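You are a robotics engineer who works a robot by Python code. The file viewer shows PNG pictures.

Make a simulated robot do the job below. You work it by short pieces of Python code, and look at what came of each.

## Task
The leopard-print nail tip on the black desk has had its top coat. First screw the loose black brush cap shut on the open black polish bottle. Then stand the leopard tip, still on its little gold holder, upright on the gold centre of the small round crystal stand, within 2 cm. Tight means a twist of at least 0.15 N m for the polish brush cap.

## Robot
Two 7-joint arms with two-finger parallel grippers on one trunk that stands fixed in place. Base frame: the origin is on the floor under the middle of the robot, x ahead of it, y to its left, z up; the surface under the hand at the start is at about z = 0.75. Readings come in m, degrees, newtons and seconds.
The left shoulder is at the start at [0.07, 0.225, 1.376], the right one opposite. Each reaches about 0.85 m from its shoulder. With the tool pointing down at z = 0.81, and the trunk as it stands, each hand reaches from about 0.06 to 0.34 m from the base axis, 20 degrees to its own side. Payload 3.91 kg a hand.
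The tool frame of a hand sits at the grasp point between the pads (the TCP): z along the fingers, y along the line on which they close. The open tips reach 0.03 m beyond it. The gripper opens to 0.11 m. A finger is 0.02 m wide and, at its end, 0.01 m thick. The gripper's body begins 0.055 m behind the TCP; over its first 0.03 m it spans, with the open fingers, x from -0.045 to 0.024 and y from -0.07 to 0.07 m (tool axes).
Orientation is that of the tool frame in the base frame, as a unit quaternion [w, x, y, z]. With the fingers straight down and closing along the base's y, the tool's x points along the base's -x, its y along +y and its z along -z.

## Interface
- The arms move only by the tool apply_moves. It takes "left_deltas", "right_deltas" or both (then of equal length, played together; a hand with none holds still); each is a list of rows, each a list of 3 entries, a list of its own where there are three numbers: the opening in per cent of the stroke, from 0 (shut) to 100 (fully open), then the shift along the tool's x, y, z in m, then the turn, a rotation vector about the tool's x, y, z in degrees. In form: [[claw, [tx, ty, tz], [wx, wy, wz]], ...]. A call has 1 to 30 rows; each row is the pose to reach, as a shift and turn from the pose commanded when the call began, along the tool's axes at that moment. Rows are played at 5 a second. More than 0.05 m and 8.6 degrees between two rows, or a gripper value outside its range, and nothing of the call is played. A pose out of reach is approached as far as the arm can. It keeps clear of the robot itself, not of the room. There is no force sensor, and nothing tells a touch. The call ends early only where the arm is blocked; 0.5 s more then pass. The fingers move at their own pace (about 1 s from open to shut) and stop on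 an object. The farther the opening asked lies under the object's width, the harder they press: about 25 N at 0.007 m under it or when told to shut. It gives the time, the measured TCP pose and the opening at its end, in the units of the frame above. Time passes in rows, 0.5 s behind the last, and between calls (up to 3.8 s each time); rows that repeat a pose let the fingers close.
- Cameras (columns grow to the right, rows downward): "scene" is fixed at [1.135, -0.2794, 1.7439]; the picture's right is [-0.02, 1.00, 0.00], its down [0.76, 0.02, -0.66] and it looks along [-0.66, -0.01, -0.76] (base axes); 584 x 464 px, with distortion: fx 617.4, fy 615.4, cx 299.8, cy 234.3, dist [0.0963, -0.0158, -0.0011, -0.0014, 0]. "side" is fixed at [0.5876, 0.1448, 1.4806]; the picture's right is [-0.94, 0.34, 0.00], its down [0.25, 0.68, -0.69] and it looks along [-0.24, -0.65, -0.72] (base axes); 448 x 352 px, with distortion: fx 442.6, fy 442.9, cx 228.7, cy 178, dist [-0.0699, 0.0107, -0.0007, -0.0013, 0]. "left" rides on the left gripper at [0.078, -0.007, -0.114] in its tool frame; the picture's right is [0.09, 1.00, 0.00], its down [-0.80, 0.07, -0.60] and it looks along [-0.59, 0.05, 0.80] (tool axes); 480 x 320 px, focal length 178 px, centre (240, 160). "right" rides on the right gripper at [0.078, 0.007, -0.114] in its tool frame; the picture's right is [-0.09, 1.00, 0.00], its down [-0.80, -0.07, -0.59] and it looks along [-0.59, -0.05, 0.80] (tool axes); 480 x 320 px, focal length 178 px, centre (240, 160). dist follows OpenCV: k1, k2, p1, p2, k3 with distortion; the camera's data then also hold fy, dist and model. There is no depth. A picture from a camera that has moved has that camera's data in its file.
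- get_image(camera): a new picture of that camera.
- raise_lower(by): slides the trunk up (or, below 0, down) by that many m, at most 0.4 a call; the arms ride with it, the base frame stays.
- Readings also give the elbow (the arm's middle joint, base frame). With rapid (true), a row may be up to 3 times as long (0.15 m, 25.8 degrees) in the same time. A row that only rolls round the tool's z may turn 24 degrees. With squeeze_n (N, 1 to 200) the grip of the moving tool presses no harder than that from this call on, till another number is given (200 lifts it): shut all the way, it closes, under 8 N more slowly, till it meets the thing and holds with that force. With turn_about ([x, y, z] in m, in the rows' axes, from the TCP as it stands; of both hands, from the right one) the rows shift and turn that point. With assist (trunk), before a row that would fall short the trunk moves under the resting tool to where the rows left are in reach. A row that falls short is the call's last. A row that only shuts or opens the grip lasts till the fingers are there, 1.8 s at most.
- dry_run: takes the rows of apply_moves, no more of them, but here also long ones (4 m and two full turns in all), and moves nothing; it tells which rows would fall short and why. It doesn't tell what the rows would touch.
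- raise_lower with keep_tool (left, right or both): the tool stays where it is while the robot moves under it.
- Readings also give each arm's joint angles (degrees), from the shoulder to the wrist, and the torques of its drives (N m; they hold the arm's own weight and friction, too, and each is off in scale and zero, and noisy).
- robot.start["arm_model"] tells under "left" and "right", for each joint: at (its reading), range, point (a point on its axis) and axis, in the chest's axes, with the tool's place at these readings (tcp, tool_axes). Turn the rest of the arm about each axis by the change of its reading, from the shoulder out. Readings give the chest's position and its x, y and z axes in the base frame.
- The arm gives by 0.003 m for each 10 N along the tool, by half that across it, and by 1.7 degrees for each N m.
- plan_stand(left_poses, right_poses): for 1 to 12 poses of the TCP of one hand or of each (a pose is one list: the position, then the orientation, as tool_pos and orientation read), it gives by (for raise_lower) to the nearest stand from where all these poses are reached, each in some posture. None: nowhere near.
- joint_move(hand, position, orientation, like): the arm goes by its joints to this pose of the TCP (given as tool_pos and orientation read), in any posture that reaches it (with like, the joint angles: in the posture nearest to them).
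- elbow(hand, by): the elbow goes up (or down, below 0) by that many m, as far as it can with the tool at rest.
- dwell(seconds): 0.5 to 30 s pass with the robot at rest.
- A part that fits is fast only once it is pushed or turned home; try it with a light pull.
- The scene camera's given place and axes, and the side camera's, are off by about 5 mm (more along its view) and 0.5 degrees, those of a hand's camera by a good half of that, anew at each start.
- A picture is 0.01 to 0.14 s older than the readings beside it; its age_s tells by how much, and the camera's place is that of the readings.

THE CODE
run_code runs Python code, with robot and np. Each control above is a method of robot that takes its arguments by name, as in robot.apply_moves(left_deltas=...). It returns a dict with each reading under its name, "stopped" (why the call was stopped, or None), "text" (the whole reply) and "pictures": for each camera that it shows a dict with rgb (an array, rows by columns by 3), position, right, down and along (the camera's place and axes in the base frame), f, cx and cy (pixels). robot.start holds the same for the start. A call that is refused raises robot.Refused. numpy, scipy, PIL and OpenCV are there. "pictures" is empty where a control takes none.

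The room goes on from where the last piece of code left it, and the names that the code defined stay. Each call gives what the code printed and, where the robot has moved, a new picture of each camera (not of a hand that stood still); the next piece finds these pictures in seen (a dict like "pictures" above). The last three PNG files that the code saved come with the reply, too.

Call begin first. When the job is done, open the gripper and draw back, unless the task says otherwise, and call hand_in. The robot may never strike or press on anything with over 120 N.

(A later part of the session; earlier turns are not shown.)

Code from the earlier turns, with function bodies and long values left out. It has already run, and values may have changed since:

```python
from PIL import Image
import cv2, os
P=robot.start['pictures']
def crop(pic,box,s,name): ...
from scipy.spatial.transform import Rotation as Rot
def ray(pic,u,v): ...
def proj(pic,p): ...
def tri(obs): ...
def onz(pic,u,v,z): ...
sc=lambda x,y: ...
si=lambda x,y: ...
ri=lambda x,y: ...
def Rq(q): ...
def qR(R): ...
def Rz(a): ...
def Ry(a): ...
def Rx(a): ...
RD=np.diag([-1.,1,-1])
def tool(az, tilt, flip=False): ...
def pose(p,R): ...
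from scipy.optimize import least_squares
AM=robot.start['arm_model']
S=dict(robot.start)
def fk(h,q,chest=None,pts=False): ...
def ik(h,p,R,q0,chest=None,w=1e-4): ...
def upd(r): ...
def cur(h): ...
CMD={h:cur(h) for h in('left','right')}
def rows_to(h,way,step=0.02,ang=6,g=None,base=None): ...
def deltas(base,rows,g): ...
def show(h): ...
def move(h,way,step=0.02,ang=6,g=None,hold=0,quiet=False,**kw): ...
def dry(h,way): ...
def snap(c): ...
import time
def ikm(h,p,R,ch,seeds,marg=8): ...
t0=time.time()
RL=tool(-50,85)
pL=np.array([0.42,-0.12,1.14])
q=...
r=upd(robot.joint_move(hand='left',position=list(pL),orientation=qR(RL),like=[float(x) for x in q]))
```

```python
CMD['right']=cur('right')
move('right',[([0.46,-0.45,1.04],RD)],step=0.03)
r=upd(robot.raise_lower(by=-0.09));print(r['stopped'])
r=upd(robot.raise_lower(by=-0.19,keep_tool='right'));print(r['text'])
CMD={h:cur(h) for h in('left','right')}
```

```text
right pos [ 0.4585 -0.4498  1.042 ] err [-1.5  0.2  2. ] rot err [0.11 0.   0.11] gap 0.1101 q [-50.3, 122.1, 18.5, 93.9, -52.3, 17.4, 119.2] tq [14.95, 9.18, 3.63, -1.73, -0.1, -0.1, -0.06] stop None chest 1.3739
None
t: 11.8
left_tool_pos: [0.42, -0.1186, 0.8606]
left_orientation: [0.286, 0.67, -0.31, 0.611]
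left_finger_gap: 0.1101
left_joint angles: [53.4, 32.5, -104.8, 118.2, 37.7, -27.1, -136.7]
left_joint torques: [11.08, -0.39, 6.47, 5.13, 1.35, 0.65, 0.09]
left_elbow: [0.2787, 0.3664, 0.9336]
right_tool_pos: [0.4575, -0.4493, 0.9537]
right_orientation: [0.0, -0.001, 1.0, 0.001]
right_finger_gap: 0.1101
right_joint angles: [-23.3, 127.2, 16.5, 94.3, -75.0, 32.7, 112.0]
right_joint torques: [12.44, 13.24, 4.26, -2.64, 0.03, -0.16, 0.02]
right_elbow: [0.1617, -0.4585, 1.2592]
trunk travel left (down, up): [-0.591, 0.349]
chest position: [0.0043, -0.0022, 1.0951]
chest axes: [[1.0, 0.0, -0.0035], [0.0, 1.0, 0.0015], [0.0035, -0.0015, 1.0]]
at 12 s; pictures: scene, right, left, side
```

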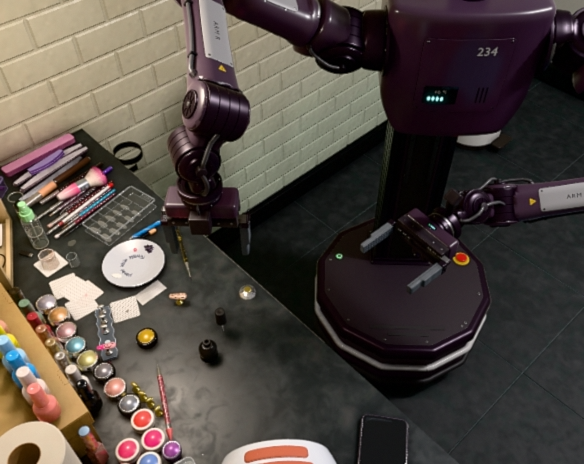

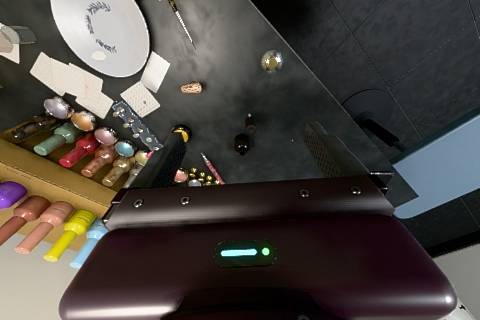

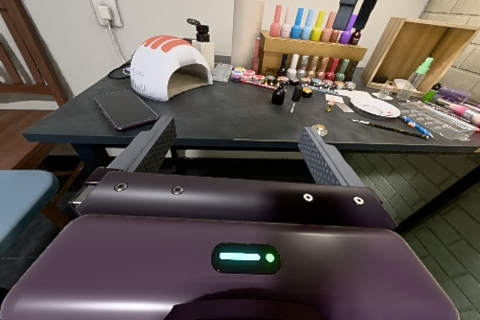

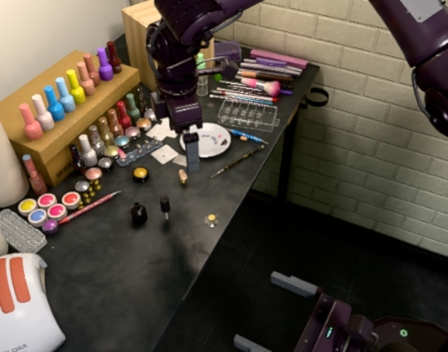

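```python
V=[]
def view(h='right'):
    p=snap(h);p=dict(p);p['tcp'],p['R']=cur(h);p['hand']=h;V.append(p);return p
def RDy(y): return Rz(y)@RD
for p,y in [((0.50,-0.45,0.88),0),((0.56,-0.45,0.88),0),((0.51,-0.43,0.88),60),((0.47,-0.43,0.88),120),((0.45,-0.46,0.88),180),((0.47,-0.48,0.88),240)]:
    move('right',[(p,RDy(y))],step=0.025,ang=8,hold=2)
    if S['stopped']: break
    view()
def sheet(ims,cols,name):
    w=max(i.width for i in ims);h=max(i.height for i in ims);rows=-(-len(ims)//cols)
    o=Image.new('RGB',(w*cols,h*rows))
    for k,i in enumerate(ims): o.paste(i,((k%cols)*w,(k//cols)*h))
    o.save(name)
sheet([crop(v,(90,0,390,190),2.5,'t.png') for v in V],2,'a.png');os.remove('t.png')
```

```text
right pos [ 0.4998 -0.4506  0.8801] err [-0.2 -0.6  0.1] rot err [0.11 0.   0.11] gap 0.1101 q [-39.7, 130.6, 18.9, 87.2, -62.5, 31.3, 116.0] tq [15.89, 10.41, 3.78, -2.82, 0.07, -0.15, 0.0] stop None chest 1.0948
right pos [ 0.5593 -0.4505  0.8797] err [-0.7 -0.5 -0.3] rot err [0.11 0.   0.11] gap 0.1101 q [-51.4, 140.3, 22.1, 70.9, -59.4, 39.9, 114.7] tq [19.09, 7.46, 3.01, -3.49, 0.07, -0.15, 0.04] stop None chest 1.0948
right pos [ 0.5111 -0.4301  0.8783] err [ 1.1 -0.1 -1.7] rot err [-0.24 -0.27 -0.25] gap 0.1101 q [-39.9, 136.2, 15.7, 88.6, -55.9, 33.9, 62.7] tq [16.31, 9.3, 3.32, -2.95, -0.08, -0.19, 0.04] stop None chest 1.0953
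right pos [ 0.4709 -0.4309  0.8788] err [ 0.9 -0.9 -1.2] rot err [-0.06 -0.1  -0.16] gap 0.1101 q [-30.6, 134.3, 7.5, 98.5, -52.9, 32.0, 5.2] tq [13.84, 12.04, 3.61, -3.21, -0.16, -0.02, 0.04] stop None chest 1.0952
right pos [ 0.4497 -0.4608  0.8793] err [-0.3 -0.8 -0.7] rot err [-0.34 -0.11  0.11] gap 0.1101 q [-25.1, 135.3, -2.1, 100.0, -48.4, 33.3, -57.1] tq [12.96, 12.65, 3.3, -3.45, -0.08, -0.11, 0.05] stop None chest 1.0951
right pos [ 0.4709 -0.4783  0.8791] err [ 0.9  1.7 -0.9] rot err [ 0.1   0.06 -0.25] gap 0.1101 q [-30.1, 135.4, 0.3, 92.6, -49.0, 36.3, -120.1] tq [14.93, 12.6, 2.85, -3.23, -0.05, -0.17, 0.04] stop None chest 1.0946
at 23 s; pictures: scene, right, side, a.png
```

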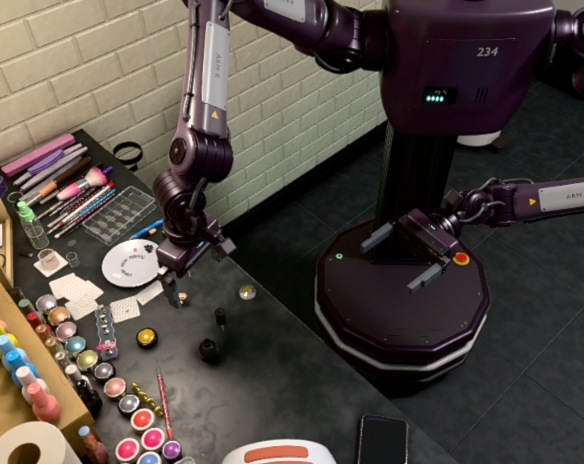

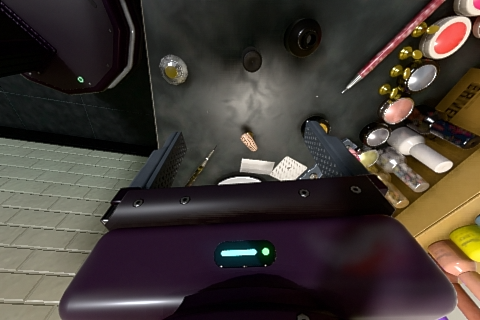

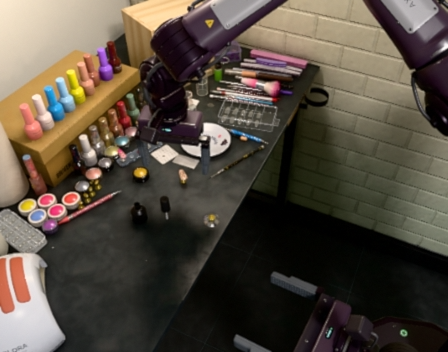

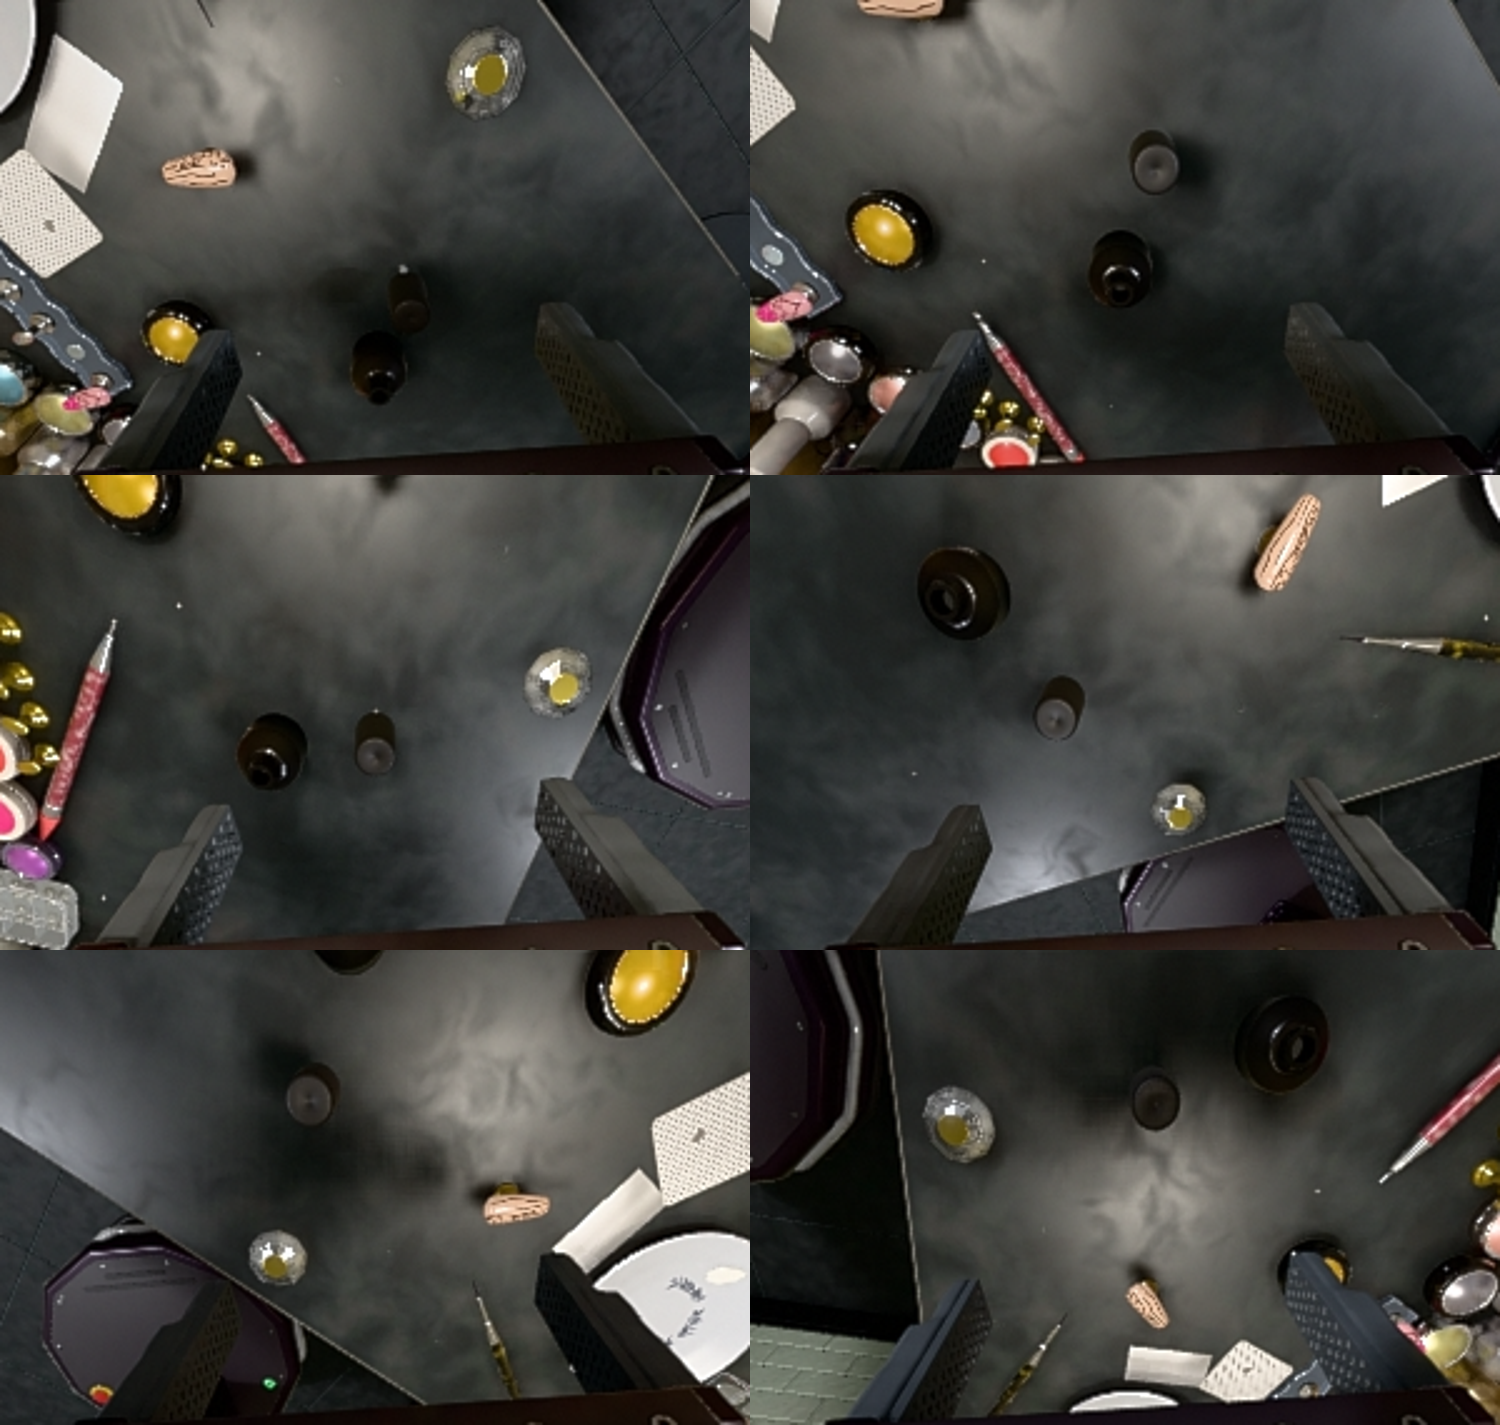

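```python
def sh(k,x,y): return (90+(x-(k%2)*750)/2.5-.5,(y-(k//2)*475)/2.5-.5)
OBS={'stand':{0:(490,74),2:(563,688),3:(1180,817),4:(275,1267),5:(952,1130)},
'cap':{0:(412,314),1:(1157,168),2:(376,756),3:(1056,719),4:(310,1100),5:(1157,1104)},
'neck':{0:(380,390),1:(1122,290),2:(260,773),3:(943,599),5:(1300,1050)},
'sp1':{0:(259,353),1:(983.5,261),2:(179,605),5:(1318,1191)},
'sp2':{1:(1111,405),3:(914,773)},
'sp3':{0:(338,80),2:(507,549),3:(1241,711),5:(1043,1229)},
'pink':{0:(250,398),1:(976,314),2:(114,622),5:(1382,1181)},
'pap1':{0:(122,84),4:(640,1169)},}
OBS={n:{k:sh(k,*xy) for k,xy in o.items()} for n,o in OBS.items()}
def corr(v,c):
    R=v['R'];dR=R@Rot.from_rotvec(c[3:6]).as_matrix()@R.T
    o=dict(v);o['position']=v['position']+R@c[:3]
    for k in('right','down','along'): o[k]=dR@v[k]
    return o
def BA(OBS):
    names=list(OBS);X0=[tri([(V[k],*uv) for k,uv in OBS[n].items()])[0] for n in names]
    def f(x):
        res=[]
        VC={k:corr(v,x[:6]) for k,v in enumerate(V)}
        for i,n in enumerate(names):
            for k,uv in OBS[n].items(): res+=list((proj(VC[k],x[6+3*i:9+3*i])-uv)/0.4)
        return np.r_[res,x[:3]/0.003,x[3:6]/np.radians(0.3)]
    s=least_squares(f,np.r_[np.zeros(6),np.ravel(X0)],x_scale=0.001)
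    C=np.linalg.inv(s.jac.T@s.jac);sd=np.sqrt(np.diag(C))
    print('cam',s.x[:3]*1000,np.degrees(s.x[3:6]),'sd',sd[:3]*1000,np.degrees(sd[3:6]),'rms px',np.sqrt(np.mean(s.fun[:-6]**2))*0.4)
    X={n:s.x[6+3*i:9+3*i] for i,n in enumerate(names)}
    for i,n in enumerate(names): print(n,X[n],(sd[6+3*i:9+3*i]*1000).round(2))
    return s.x[:6],X
CR,X=BA(OBS)
from PIL import ImageDraw
def zoom(v,p,half=16,s=9,gam=0.6,marks=(),uv=None):
    u,w=proj(v,p) if uv is None else uv
    x0,y0=int(round(u))-half,int(round(w))-half
    a=(255*(v['rgb']/255.)**gam).astype(np.uint8)
    im=Image.fromarray(a).crop((x0,y0,x0+2*half,y0+2*half)).resize((2*half*s,2*half*s),Image.BICUBIC)
    d=ImageDraw.Draw(im);d.text((2,2),f'{x0},{y0}',fill=(255,255,0))
    for m in marks:
        m=np.atleast_2d(m)
        for q in m:
            a,b=proj(v,q);a=(a+.5-x0)*s;b=(b+.5-y0)*s;d.ellipse((a-1,b-1,a+1,b+1),fill=(255,0,0))
    return im
def circ(c,r,n=24): return np.array([[c[0]+r*np.cos(t),c[1]+r*np.sin(t),c[2]] for t in np.linspace(0,2*np.pi,n,endpoint=False)])
ims=[]
for n,r in(('stand',0.0058),('cap',0.0085),('neck',0.006)):
    for v in V: ims.append(zoom(corr(v,CR),X[n],16,8,0.5,[X[n],circ(X[n],r)]))
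sheet(ims,6,'a.png')
```

```text
cam [10.0036  1.1312 -3.7523] [ 1.1693 -1.3959 -0.2036] sd [0.6651 0.418  2.9832] [0.086  0.1764 0.2183] rms px 2.2204026515991298
stand [ 0.4212 -0.3967  0.7592] [0.46 0.48 3.43]
cap [ 0.5096 -0.437   0.8011] [0.21 0.22 3.27]
neck [ 0.567  -0.457   0.7854] [0.51 0.36 3.35]
sp1 [ 0.5589 -0.5371  0.7452] [0.71 0.73 3.71]
sp2 [ 0.5312 -0.4551  0.9158] [0.38 0.25 3.13]
sp3 [ 0.4183 -0.4641  0.7446] [0.46 0.35 3.54]
pink [ 0.5887 -0.5494  0.7514] [0.91 0.85 3.68]
pap1 [ 0.4132 -0.664   0.5814] [1.25 2.96 6.84]
at 23 s; pictures: a.png
```

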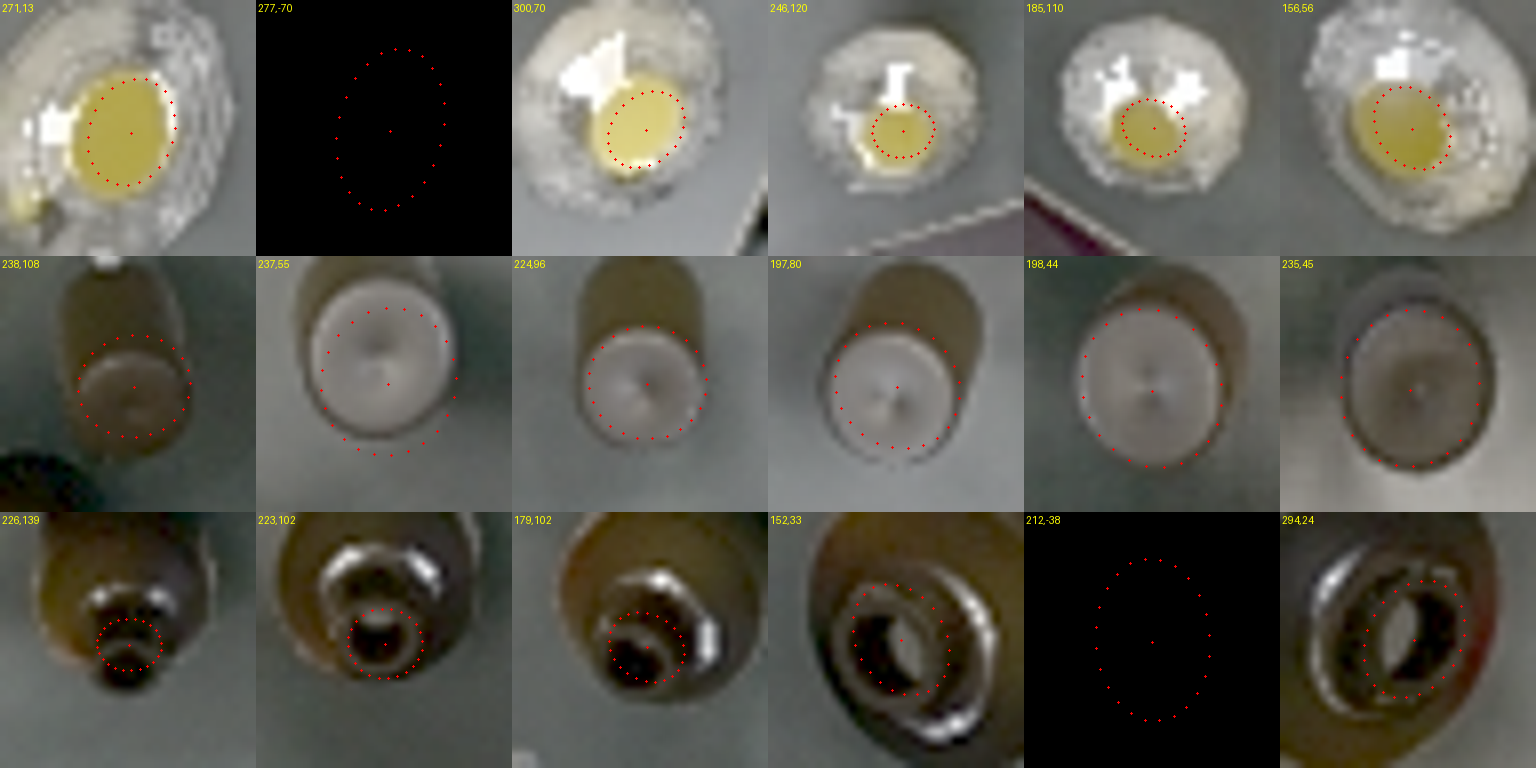

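```python
OBS.pop('sp2');OBS.pop('pap1')
OBS['stand']={0:(285.5,29.4),2:(315,85.5),3:(261.75,136.6),4:(199.9,126.4),5:(170.5,72)}
OBS['cap']={0:(254,125.9),1:(252,67.25),2:(239.75,112.4),3:(211.6,97.25),4:(213.1,59.6),5:(251.9,61)}
OBS['neck']={0:(241.5,158),1:(237.9,117.25),2:(193.5,120.6),3:(166.75,50),5:(311.25,39)}
CR,X=BA(OBS)
ims=[]
for n,r in(('stand',0.0065),('cap',0.009),('neck',0.0065)):
    for v in V: ims.append(zoom(corr(v,CR),X[n],16,8,0.5,[X[n],circ(X[n],r)]))
sheet(ims,6,'a.png')
```

```text
cam [ 1.786  -3.5973 -0.6936] [-0.2475 -0.1585  0.0858] sd [0.7228 0.4982 2.9826] [0.1184 0.1962 0.211 ] rms px 0.41834213871256926
stand [ 0.4247 -0.3994  0.7676] [0.43 0.46 3.38]
cap [ 0.5084 -0.4385  0.8129] [0.19 0.2  3.22]
neck [ 0.5617 -0.4569  0.7989] [0.48 0.32 3.28]
sp1 [ 0.5559 -0.5331  0.7502] [0.69 0.71 3.71]
sp3 [ 0.4207 -0.4627  0.7511] [0.44 0.34 3.52]
pink [ 0.5842 -0.5449  0.7565] [0.89 0.83 3.68]
at 23 s; pictures: a.png
```

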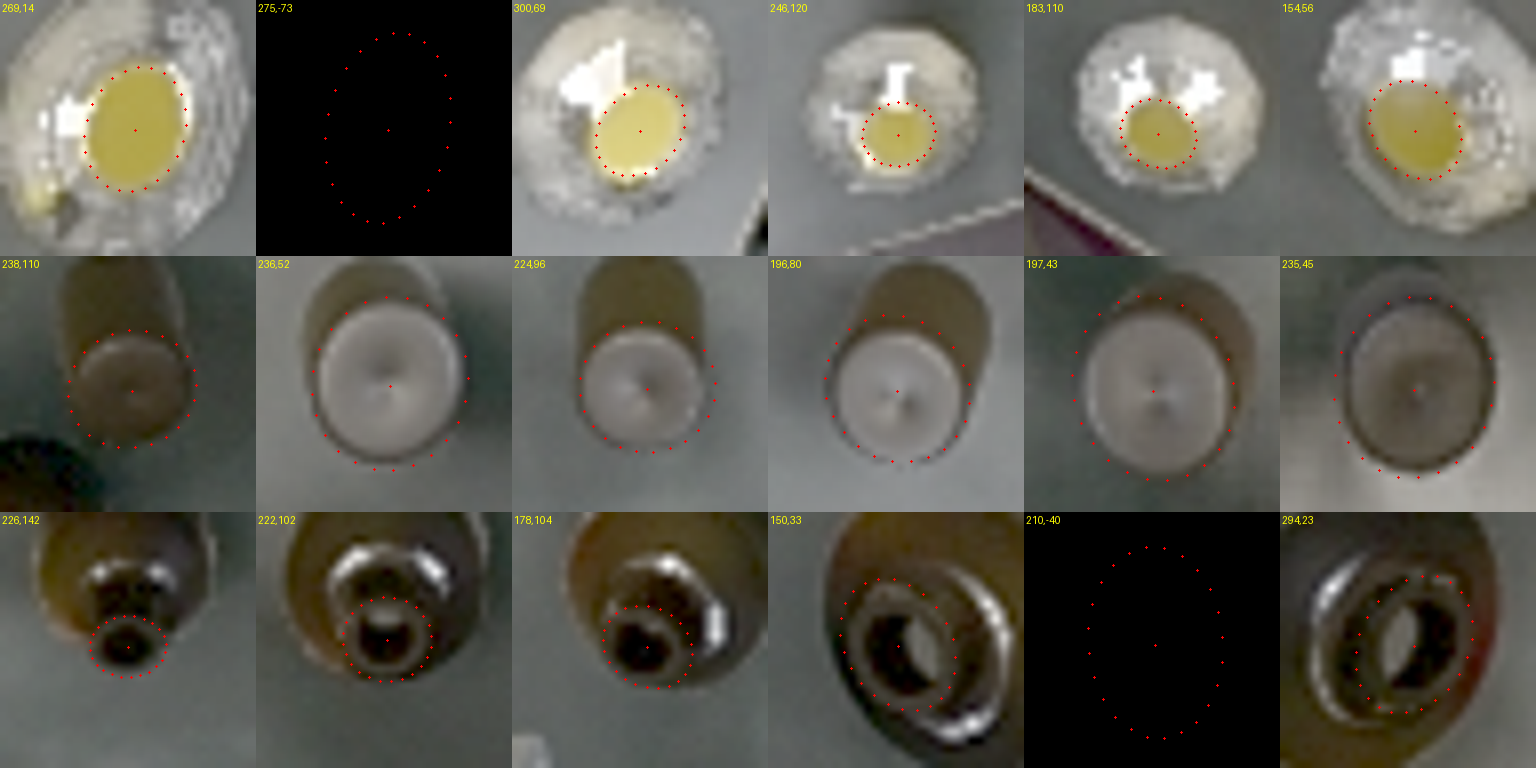

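```python
move('right',[((0.47,-0.48,0.93),RDy(240)),((0.47,-0.48,0.93),RDy(120))],step=0.025,ang=8,hold=1)
RL=tool(-52,85)
way=[((0.49,-0.26,0.83),RL),((0.525,-0.33,0.815),RL)]
dry('left',way)
move('left',way,step=0.025,hold=2)
vl=view('left')
crop(vl,(170,60,350,190),7,'a.png')
v=corr(V[3],CR)
def tp(v,p): return v['tcp']+v['R']@np.array(p)
ims=[]
for sgn in(-1,1):
    pts=[tp(v,(x,sgn*0.055,z)) for x in(-0.01,0.01) for z in np.arange(0.03,-0.031,-0.01)]+[tp(v,(0.01,sgn*0.065,0.03))]
    ims.append(zoom(v,tp(v,(0,sgn*0.055,0.01)),40,8,0.6,[pts]))
sheet(ims,2,'b.png')
```

```text
right pos [ 0.4705 -0.4795  0.929 ] err [ 0.5  0.5 -1. ] rot err [-0.11 -0.2  -0.51] gap 0.1101 q [-28.6, 127.1, 15.0, 88.3, -71.4, 32.3, -11.4] tq [13.61, 14.36, 3.98, -3.08, 0.06, -0.1, -0.05] stop None chest 1.0951
every row is in reach
left pos [ 0.5254 -0.3328  0.8138] err [ 0.4 -2.8 -1.2] rot err [ 0.02 -0.33  0.24] gap 0.1101 q [52.2, -11.1, -96.0, 59.5, 23.3, -15.3, -122.7] tq [14.71, -7.79, 6.51, 4.22, 1.64, 0.44, 0.14] stop None chest 1.0959
at 30 s; pictures: scene, right, left, side, a.png, b.png
```

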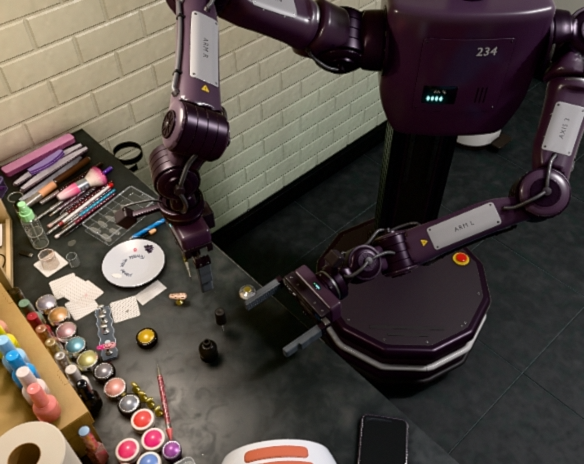

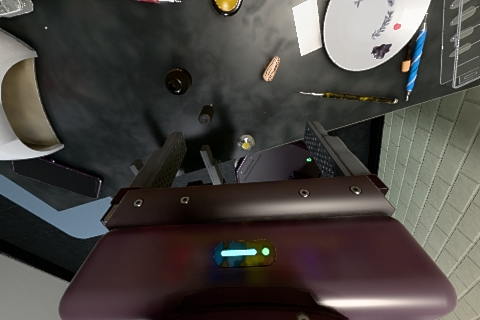

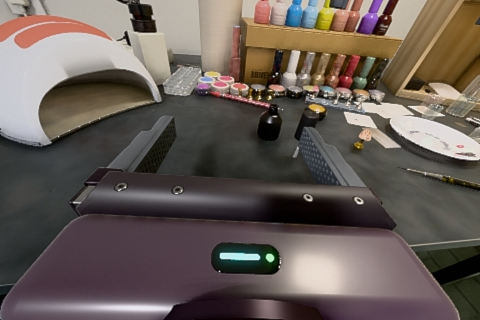

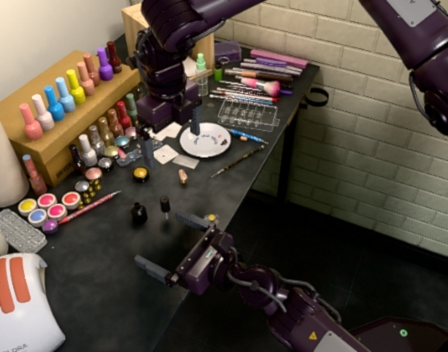

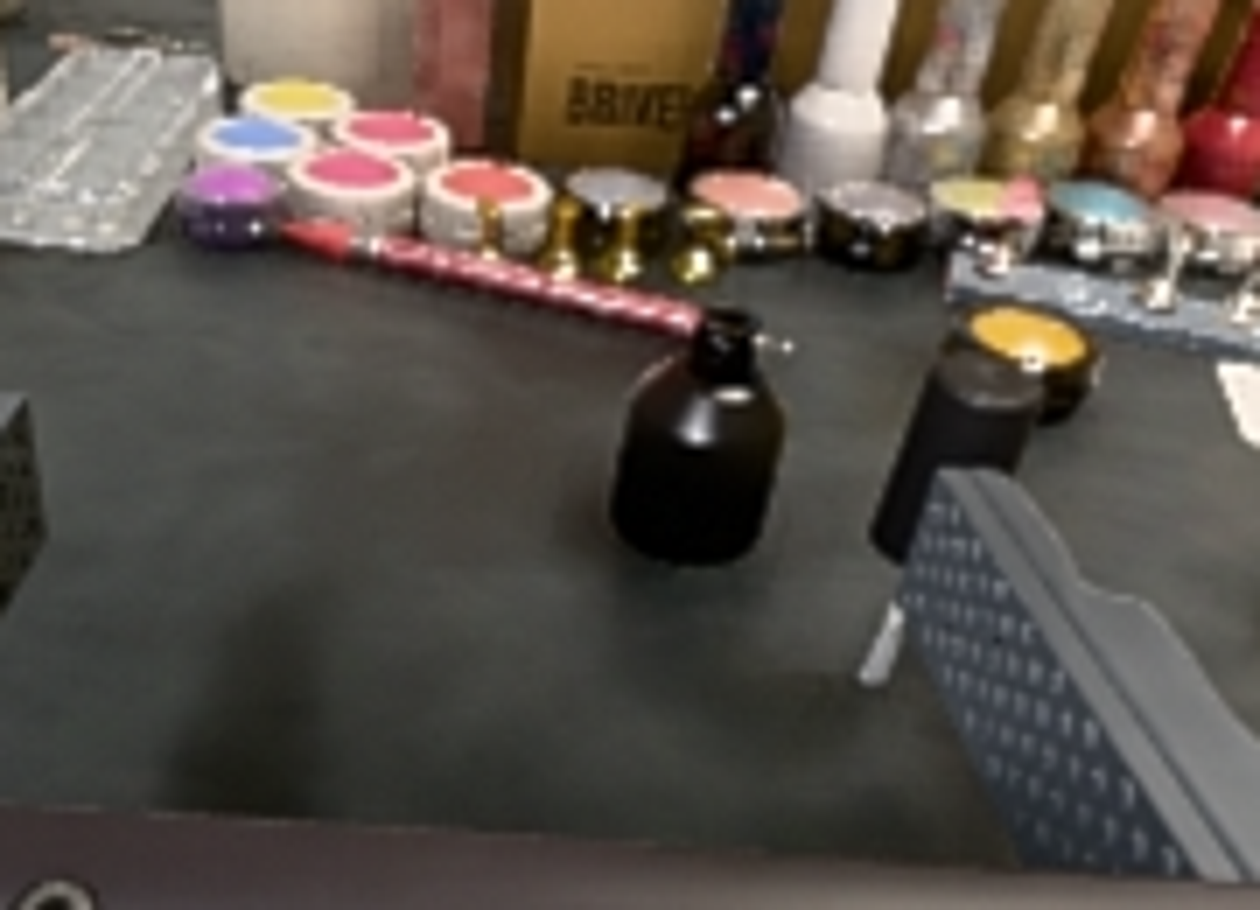

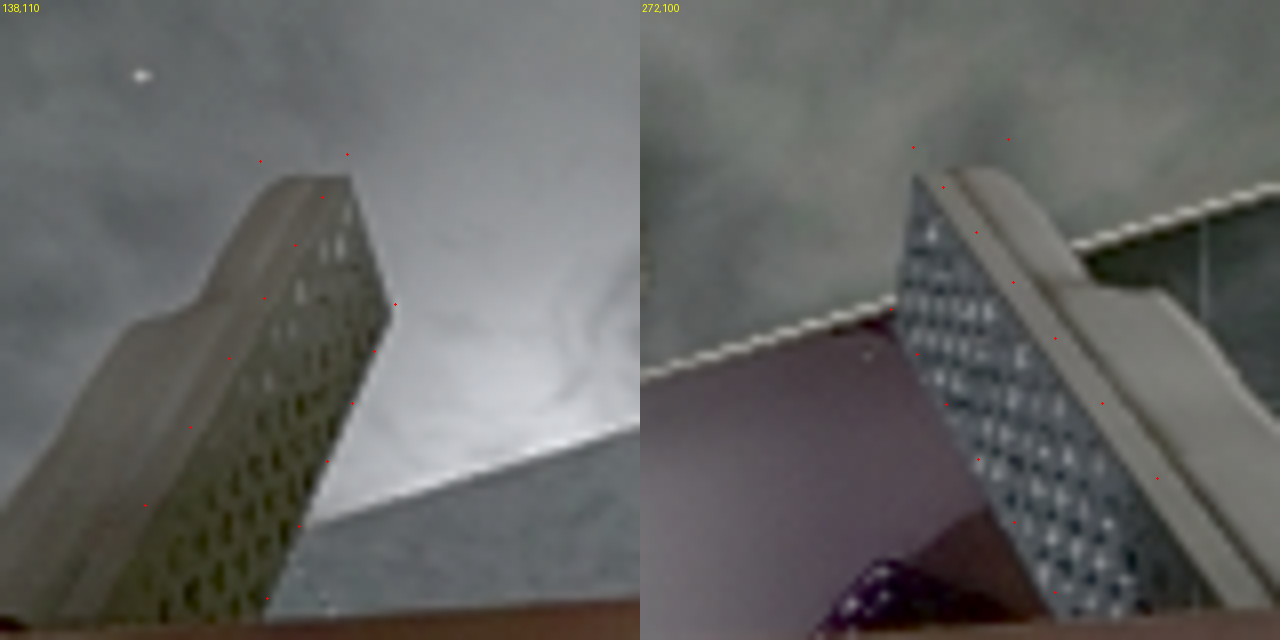

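```python
def intool(v,u,w):
    o,r=ray(v,u,w);return v['R'].T@(o-v['tcp']),v['R'].T@r
for (u,w),y in [((181.25,131.75),-.055),((186.5,148.5),-.055),((306.1,121.4),.055),((303.4,139.75),.055)]:
    o,r=intool(v,u,w);print(o+r*(y-o[1])/r[1])
B=X['neck']
def prof(c,pr,n=24): return np.vstack([circ([c[0],c[1],z],r,n) for z,r in pr])
bp=[(0.7505,0.016),(0.778,0.016),(0.799,0.006)]
ims=[zoom(corr(V[k],CR),[B[0],B[1],0.775],28,8,0.5,[prof(B,bp)]) for k in(0,1,2,3,5)]
ims.append(zoom(vl,[B[0],B[1],0.775],28,8,0.5,[prof(B,bp)]))
sheet(ims,3,'a.png')
```

```text
[ 0.0078 -0.055   0.0286]
[-0.0099 -0.055   0.0283]
[0.0077 0.055  0.028 ]
[-0.0107  0.055   0.0283]
at 30 s; pictures: a.png
```

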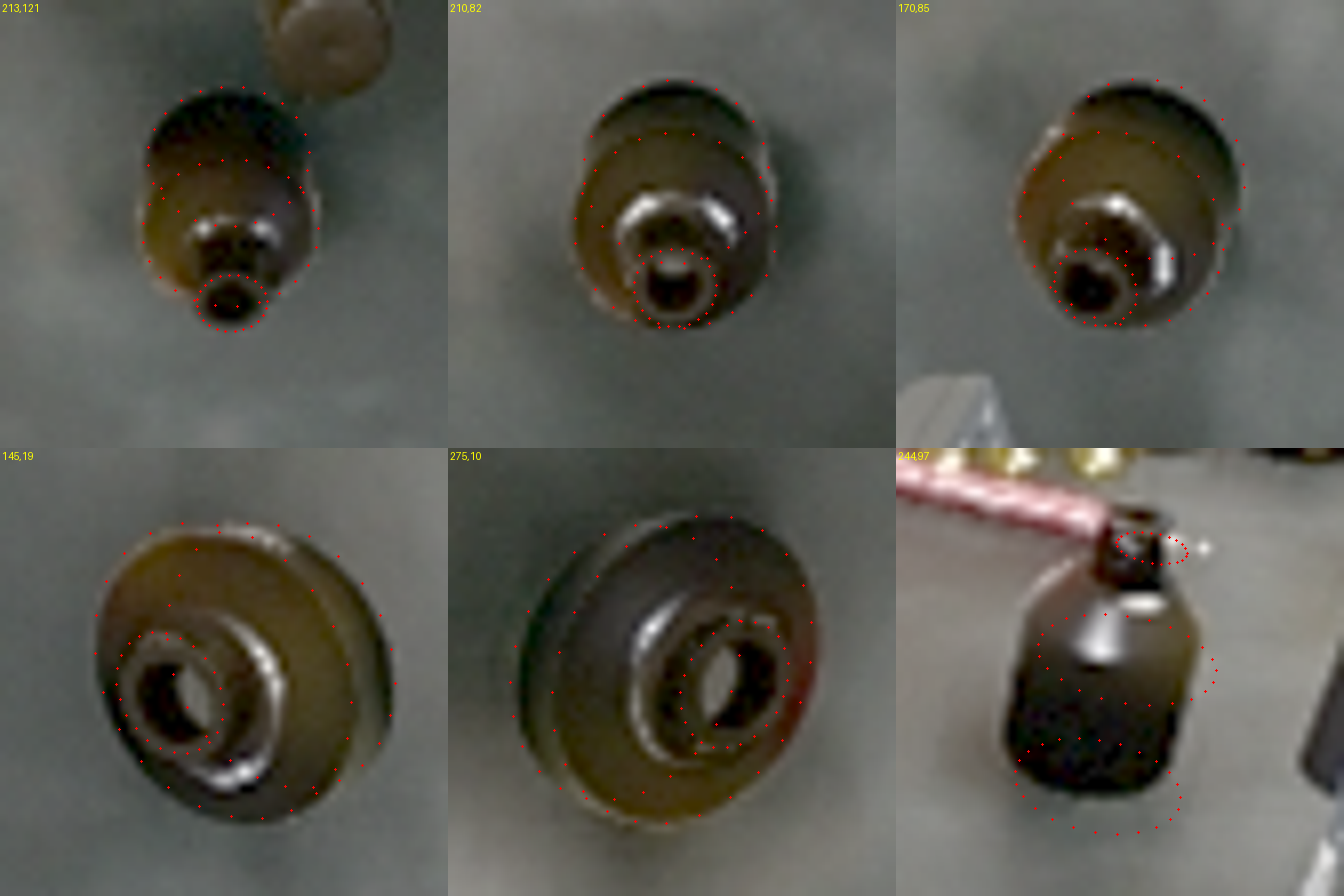

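```python
PADS={'right':[((181.25,131.75),1,-1),((186.5,148.5),-1,-1),((306.1,121.4),1,1),((303.4,139.75),-1,1)],'left':[]}
def BA2(OBS):
    names=list(OBS);X0=[tri([(V[k],*uv) for k,uv in OBS[n].items()])[0] for n in names]
    ref={h:next((k for k,v in enumerate(V) if v['hand']==h),None) for h in('right','left')}
    def f(x):
        res=[];c={'right':x[:6],'left':x[6:12]};a,zt=x[12:14]
        VC={k:corr(v,c[v['hand']]) for k,v in enumerate(V)}
        for i,n in enumerate(names):
            for k,uv in OBS[n].items(): res+=list((proj(VC[k],x[14+3*i:17+3*i])-uv)/0.45)
        for h in PADS:
            for uv,sx,sy in PADS[h]: res+=list((proj(VC[ref[h]],tp(V[ref[h]],(sx*a,sy*0.055,zt)))-uv)/0.4)
        return np.r_[res,x[:3]/0.003,x[3:6]/np.radians(0.3),x[6:9]/0.003,x[9:12]/np.radians(0.3),(a-0.009)/0.002,(zt-0.0295)/0.001]
    s=least_squares(f,np.r_[np.zeros(12),0.009,0.029,np.ravel(X0)],x_scale=0.001)
    C=np.linalg.inv(s.jac.T@s.jac);sd=np.sqrt(np.diag(C))
    for o in(0,6): print('cam',s.x[o:o+3]*1000,np.degrees(s.x[o+3:o+6]),'sd',(sd[o:o+3]*1000).round(2))
    print('pad',s.x[12:14],'rms px',np.sqrt(np.mean(s.fun[:-14]**2))*0.45,'max',np.abs(s.fun[:-14]).max()*.45)
    X={n:s.x[14+3*i:17+3*i] for i,n in enumerate(names)}
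    for i,n in enumerate(names): print(n,X[n],(sd[14+3*i:17+3*i]*1000).round(2))
    return {'right':s.x[:6],'left':s.x[6:12]},X
OBS['neck'][6]=(273.5,105.5);OBS['cap'][6]=(311.2,113.5);OBS['pink'][6]=(282.1,108.9)
CAL,X=BA2(OBS)
def cv(v): return corr(v,CAL[v['hand']])
E=[onz(cv(V[k]),*sh(k,x,y),0.751) for k,x,y in[(0,541,0),(0,738,275),(2,712,480),(2,507,915),(3,975,913),(3,1495,757),(4,5,1132),(4,420,1400),(5,882,955),(5,918,1320)]]
E=np.array(E)[:,:2];em=E.mean(0);ed=np.linalg.svd(E-em)[2][0];en=np.array([abs(ed[1]),-abs(ed[0])])
print(em,en,np.degrees(np.arctan2(en[1],en[0])),(E-em)@en)
for W in[(0.535,-0.326),(0.545,-0.32),(0.54,-0.32)]: print(W,(np.array(W)-em)@en)
move('left',[((0.45,-0.20,0.83),tool(-48,88))],step=0.025)
B=X['neck']
move('right',[((0.53,-0.457,0.92),RDy(0)),((B[0],B[1],0.865),RDy(0))],step=0.025,ang=8,hold=3,g=55)
v=view()
zoom(cv(v),[B[0],B[1],0.775],40,10,0.5,[prof(B,bp)]).save('a.png')
```

```text
cam [-0.5206 -3.8541 -1.1488] [-0.2583  0.2568 -0.1079] sd [0.55 0.48 0.99]
cam [-1.9455  3.0504  2.1061] [-0.2561 -0.212  -0.041 ] sd [1.6  1.42 2.23]
pad [0.0092 0.0293] rms px 0.4921995538828356 max 1.03349231739233
stand [ 0.4252 -0.4002  0.7703] [0.41 0.44 1.69]
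cap [ 0.508  -0.4388  0.8169] [0.18 0.2  1.22]
neck [ 0.5607 -0.4566  0.8018] [0.41 0.26 1.33]
sp1 [ 0.5556 -0.5322  0.7524] [0.7  0.74 2.33]
sp3 [ 0.4214 -0.4628  0.7534] [0.46 0.3  1.98]
pink [ 0.5832 -0.5433  0.76  ] [0.69 0.72 1.79]
[ 0.4139 -0.3646] [ 0.7042 -0.71  ] -45.232025301635964 [ 0.0001 -0.0001 -0.0001  0.0008 -0.0016 -0.0014 -0.0006  0.0018  0.0021
 -0.0009]
(0.535, -0.326) 0.0579210985221941
(0.545, -0.32) 0.06070368652435134
(0.54, -0.32) 0.0571824990868092
left pos [ 0.4498 -0.2008  0.8306] err [-0.2 -0.8  0.6] rot err [ 0.31 -0.28 -0.17] gap 0.1101 q [50.6, 14.3, -104.2, 97.3, 41.1, -25.1, -135.6] tq [11.89, -3.93, 7.12, 4.87, 1.4, 0.61, 0.14] stop None chest 1.0965
right pos [ 0.5618 -0.4579  0.8634] err [ 1.0873 -1.3088 -1.6   ] rot err [-0.11  0.11 -0.34] gap 0.0604 q [-56.7, 137.8, 28.8, 67.5, -63.6, 35.7, 111.0] tq [18.7, 7.91, 3.17, -3.33, -0.03, -0.07, 0.0] stop None chest 1.0966
at 36 s; pictures: scene, right, left, side, a.png
```

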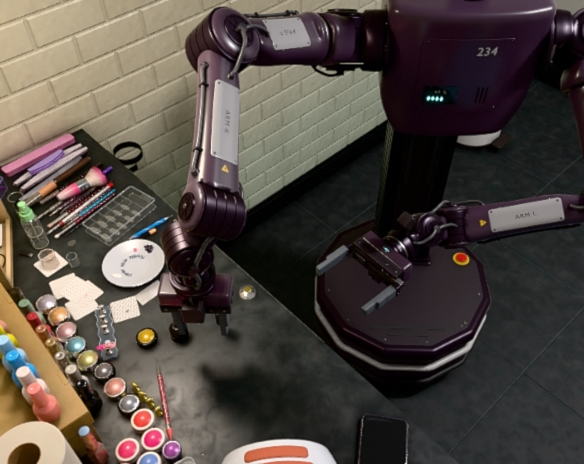

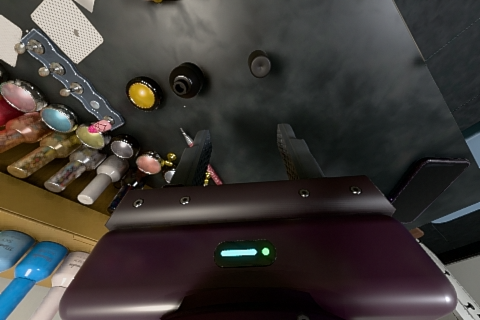

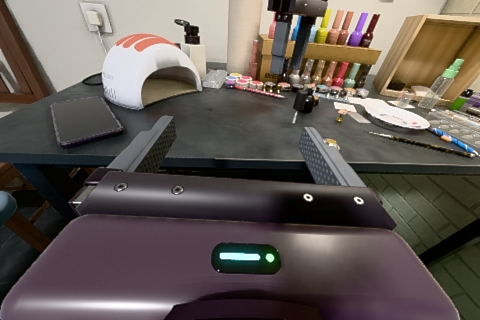

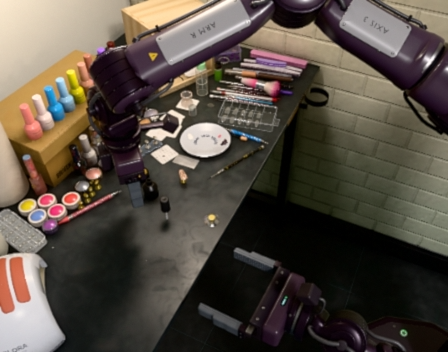

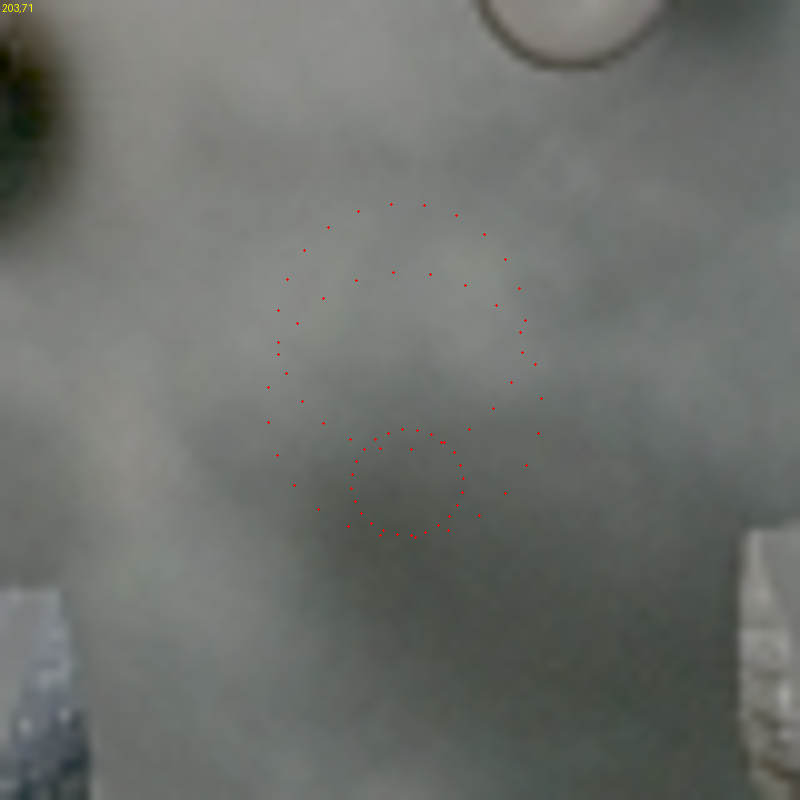

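```python
v1=V[-1]
r=upd(robot.dwell(seconds=2))
v2=view()
sheet([crop(v1,(110,30,300,150),4.5,'t.png'),crop(v2,(110,30,300,150),4.5,'t.png')],2,'a.png');os.remove('t.png')
l=view('left')
sheet([crop(snap('scene'),(120,260,280,390),5,'t.png'),crop(snap('side'),(110,140,240,245),6,'t.png'),crop(l,(260,70,370,160),7,'t.png')],2,'b.png');os.remove('t.png')
print(onz(cv(v2),181,88,0.8015),onz(cv(v2),260,66,0.8169),onz(cv(v2),143,95,0.771))
```

```text
[ 0.523  -0.5133  0.8015] [ 0.5086 -0.4391  0.8169] [ 0.5334 -0.5691  0.771 ]
at 38 s; pictures: scene, side, a.png, b.png
```

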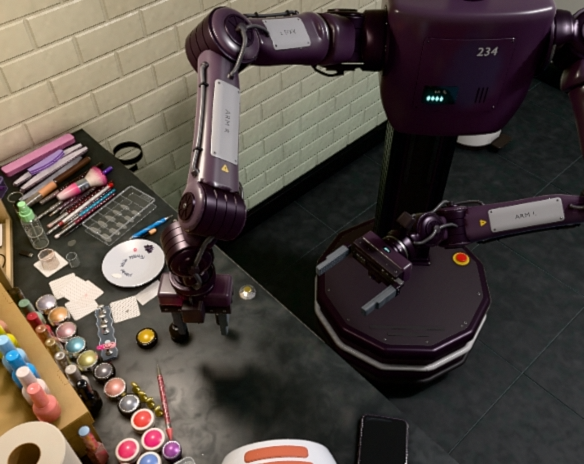

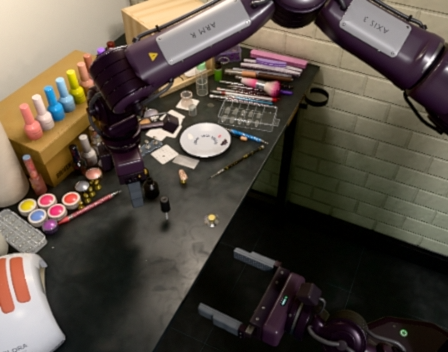

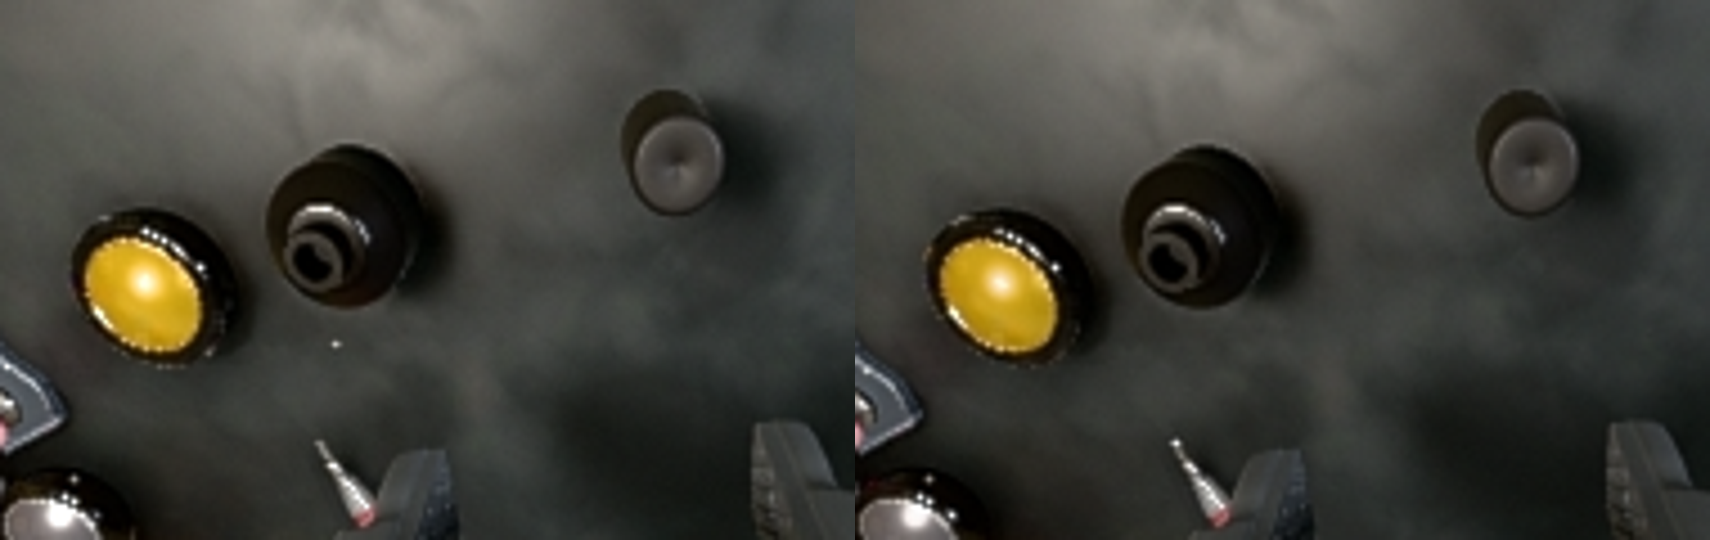

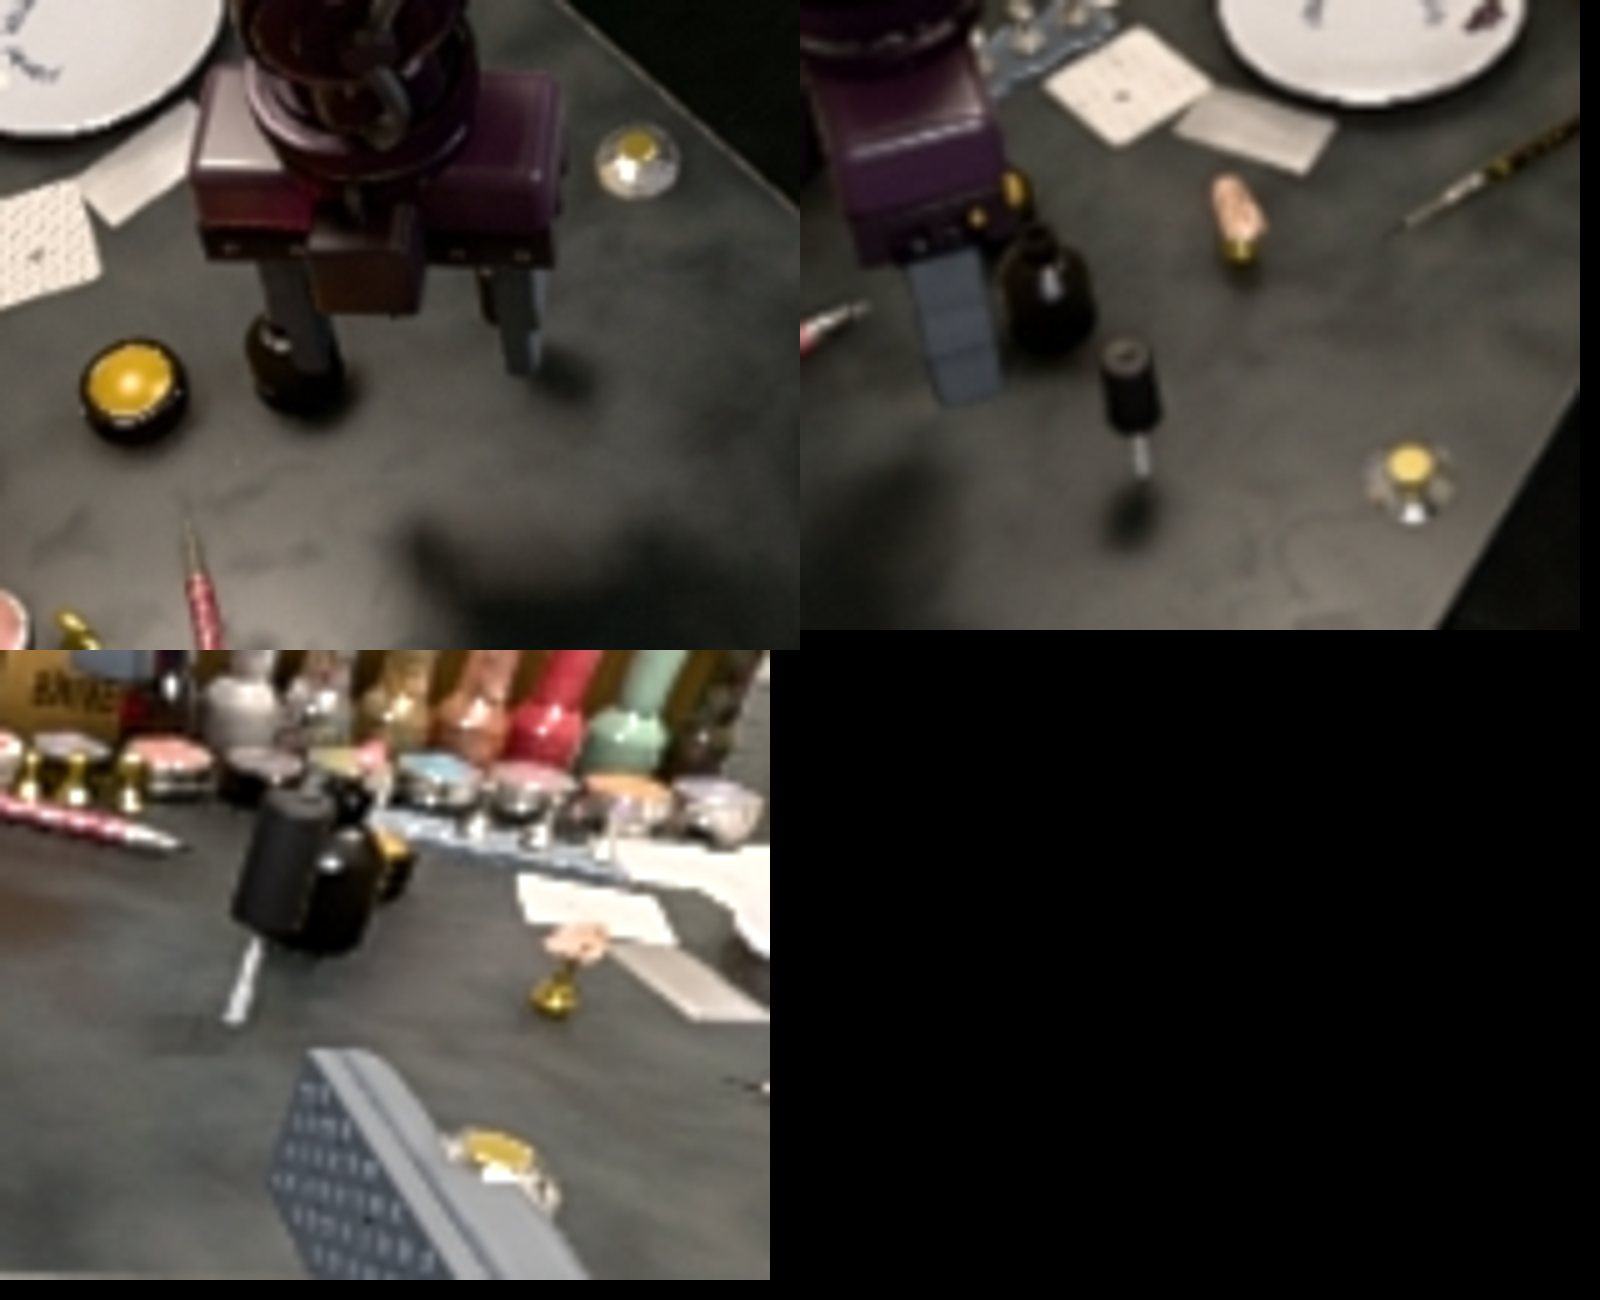

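```python
move('right',[((0.55,-0.47,0.89),RDy(10)),((0.523,-0.514,0.885),RDy(100)),((0.523,-0.514,0.85),RDy(100))],step=0.02,ang=8,hold=3,g=48)
v=view();print(len(V)-1)
B=np.array([0.523,-0.514,0.8015])
bp=[(0.753,0.016),(0.781,0.016),(0.8015,0.0057)]
sheet([zoom(cv(w),[B[0],B[1],0.78],30,12,0.5,[prof(B,bp)]) for w in(v2,v)],2,'a.png')
```

```text
right pos [ 0.5223 -0.5119  0.8488] err [-0.7  2.1 -1.2] rot err [ 0.09 -0.07 -0.43] gap 0.0524 q [-47.2, 138.0, 6.0, 74.7, -44.9, 41.6, 17.3] tq [17.32, 10.05, 2.37, -3.98, -0.01, -0.09, 0.04] stop None chest 1.0965
10
at 42 s; pictures: scene, right, side, a.png
```

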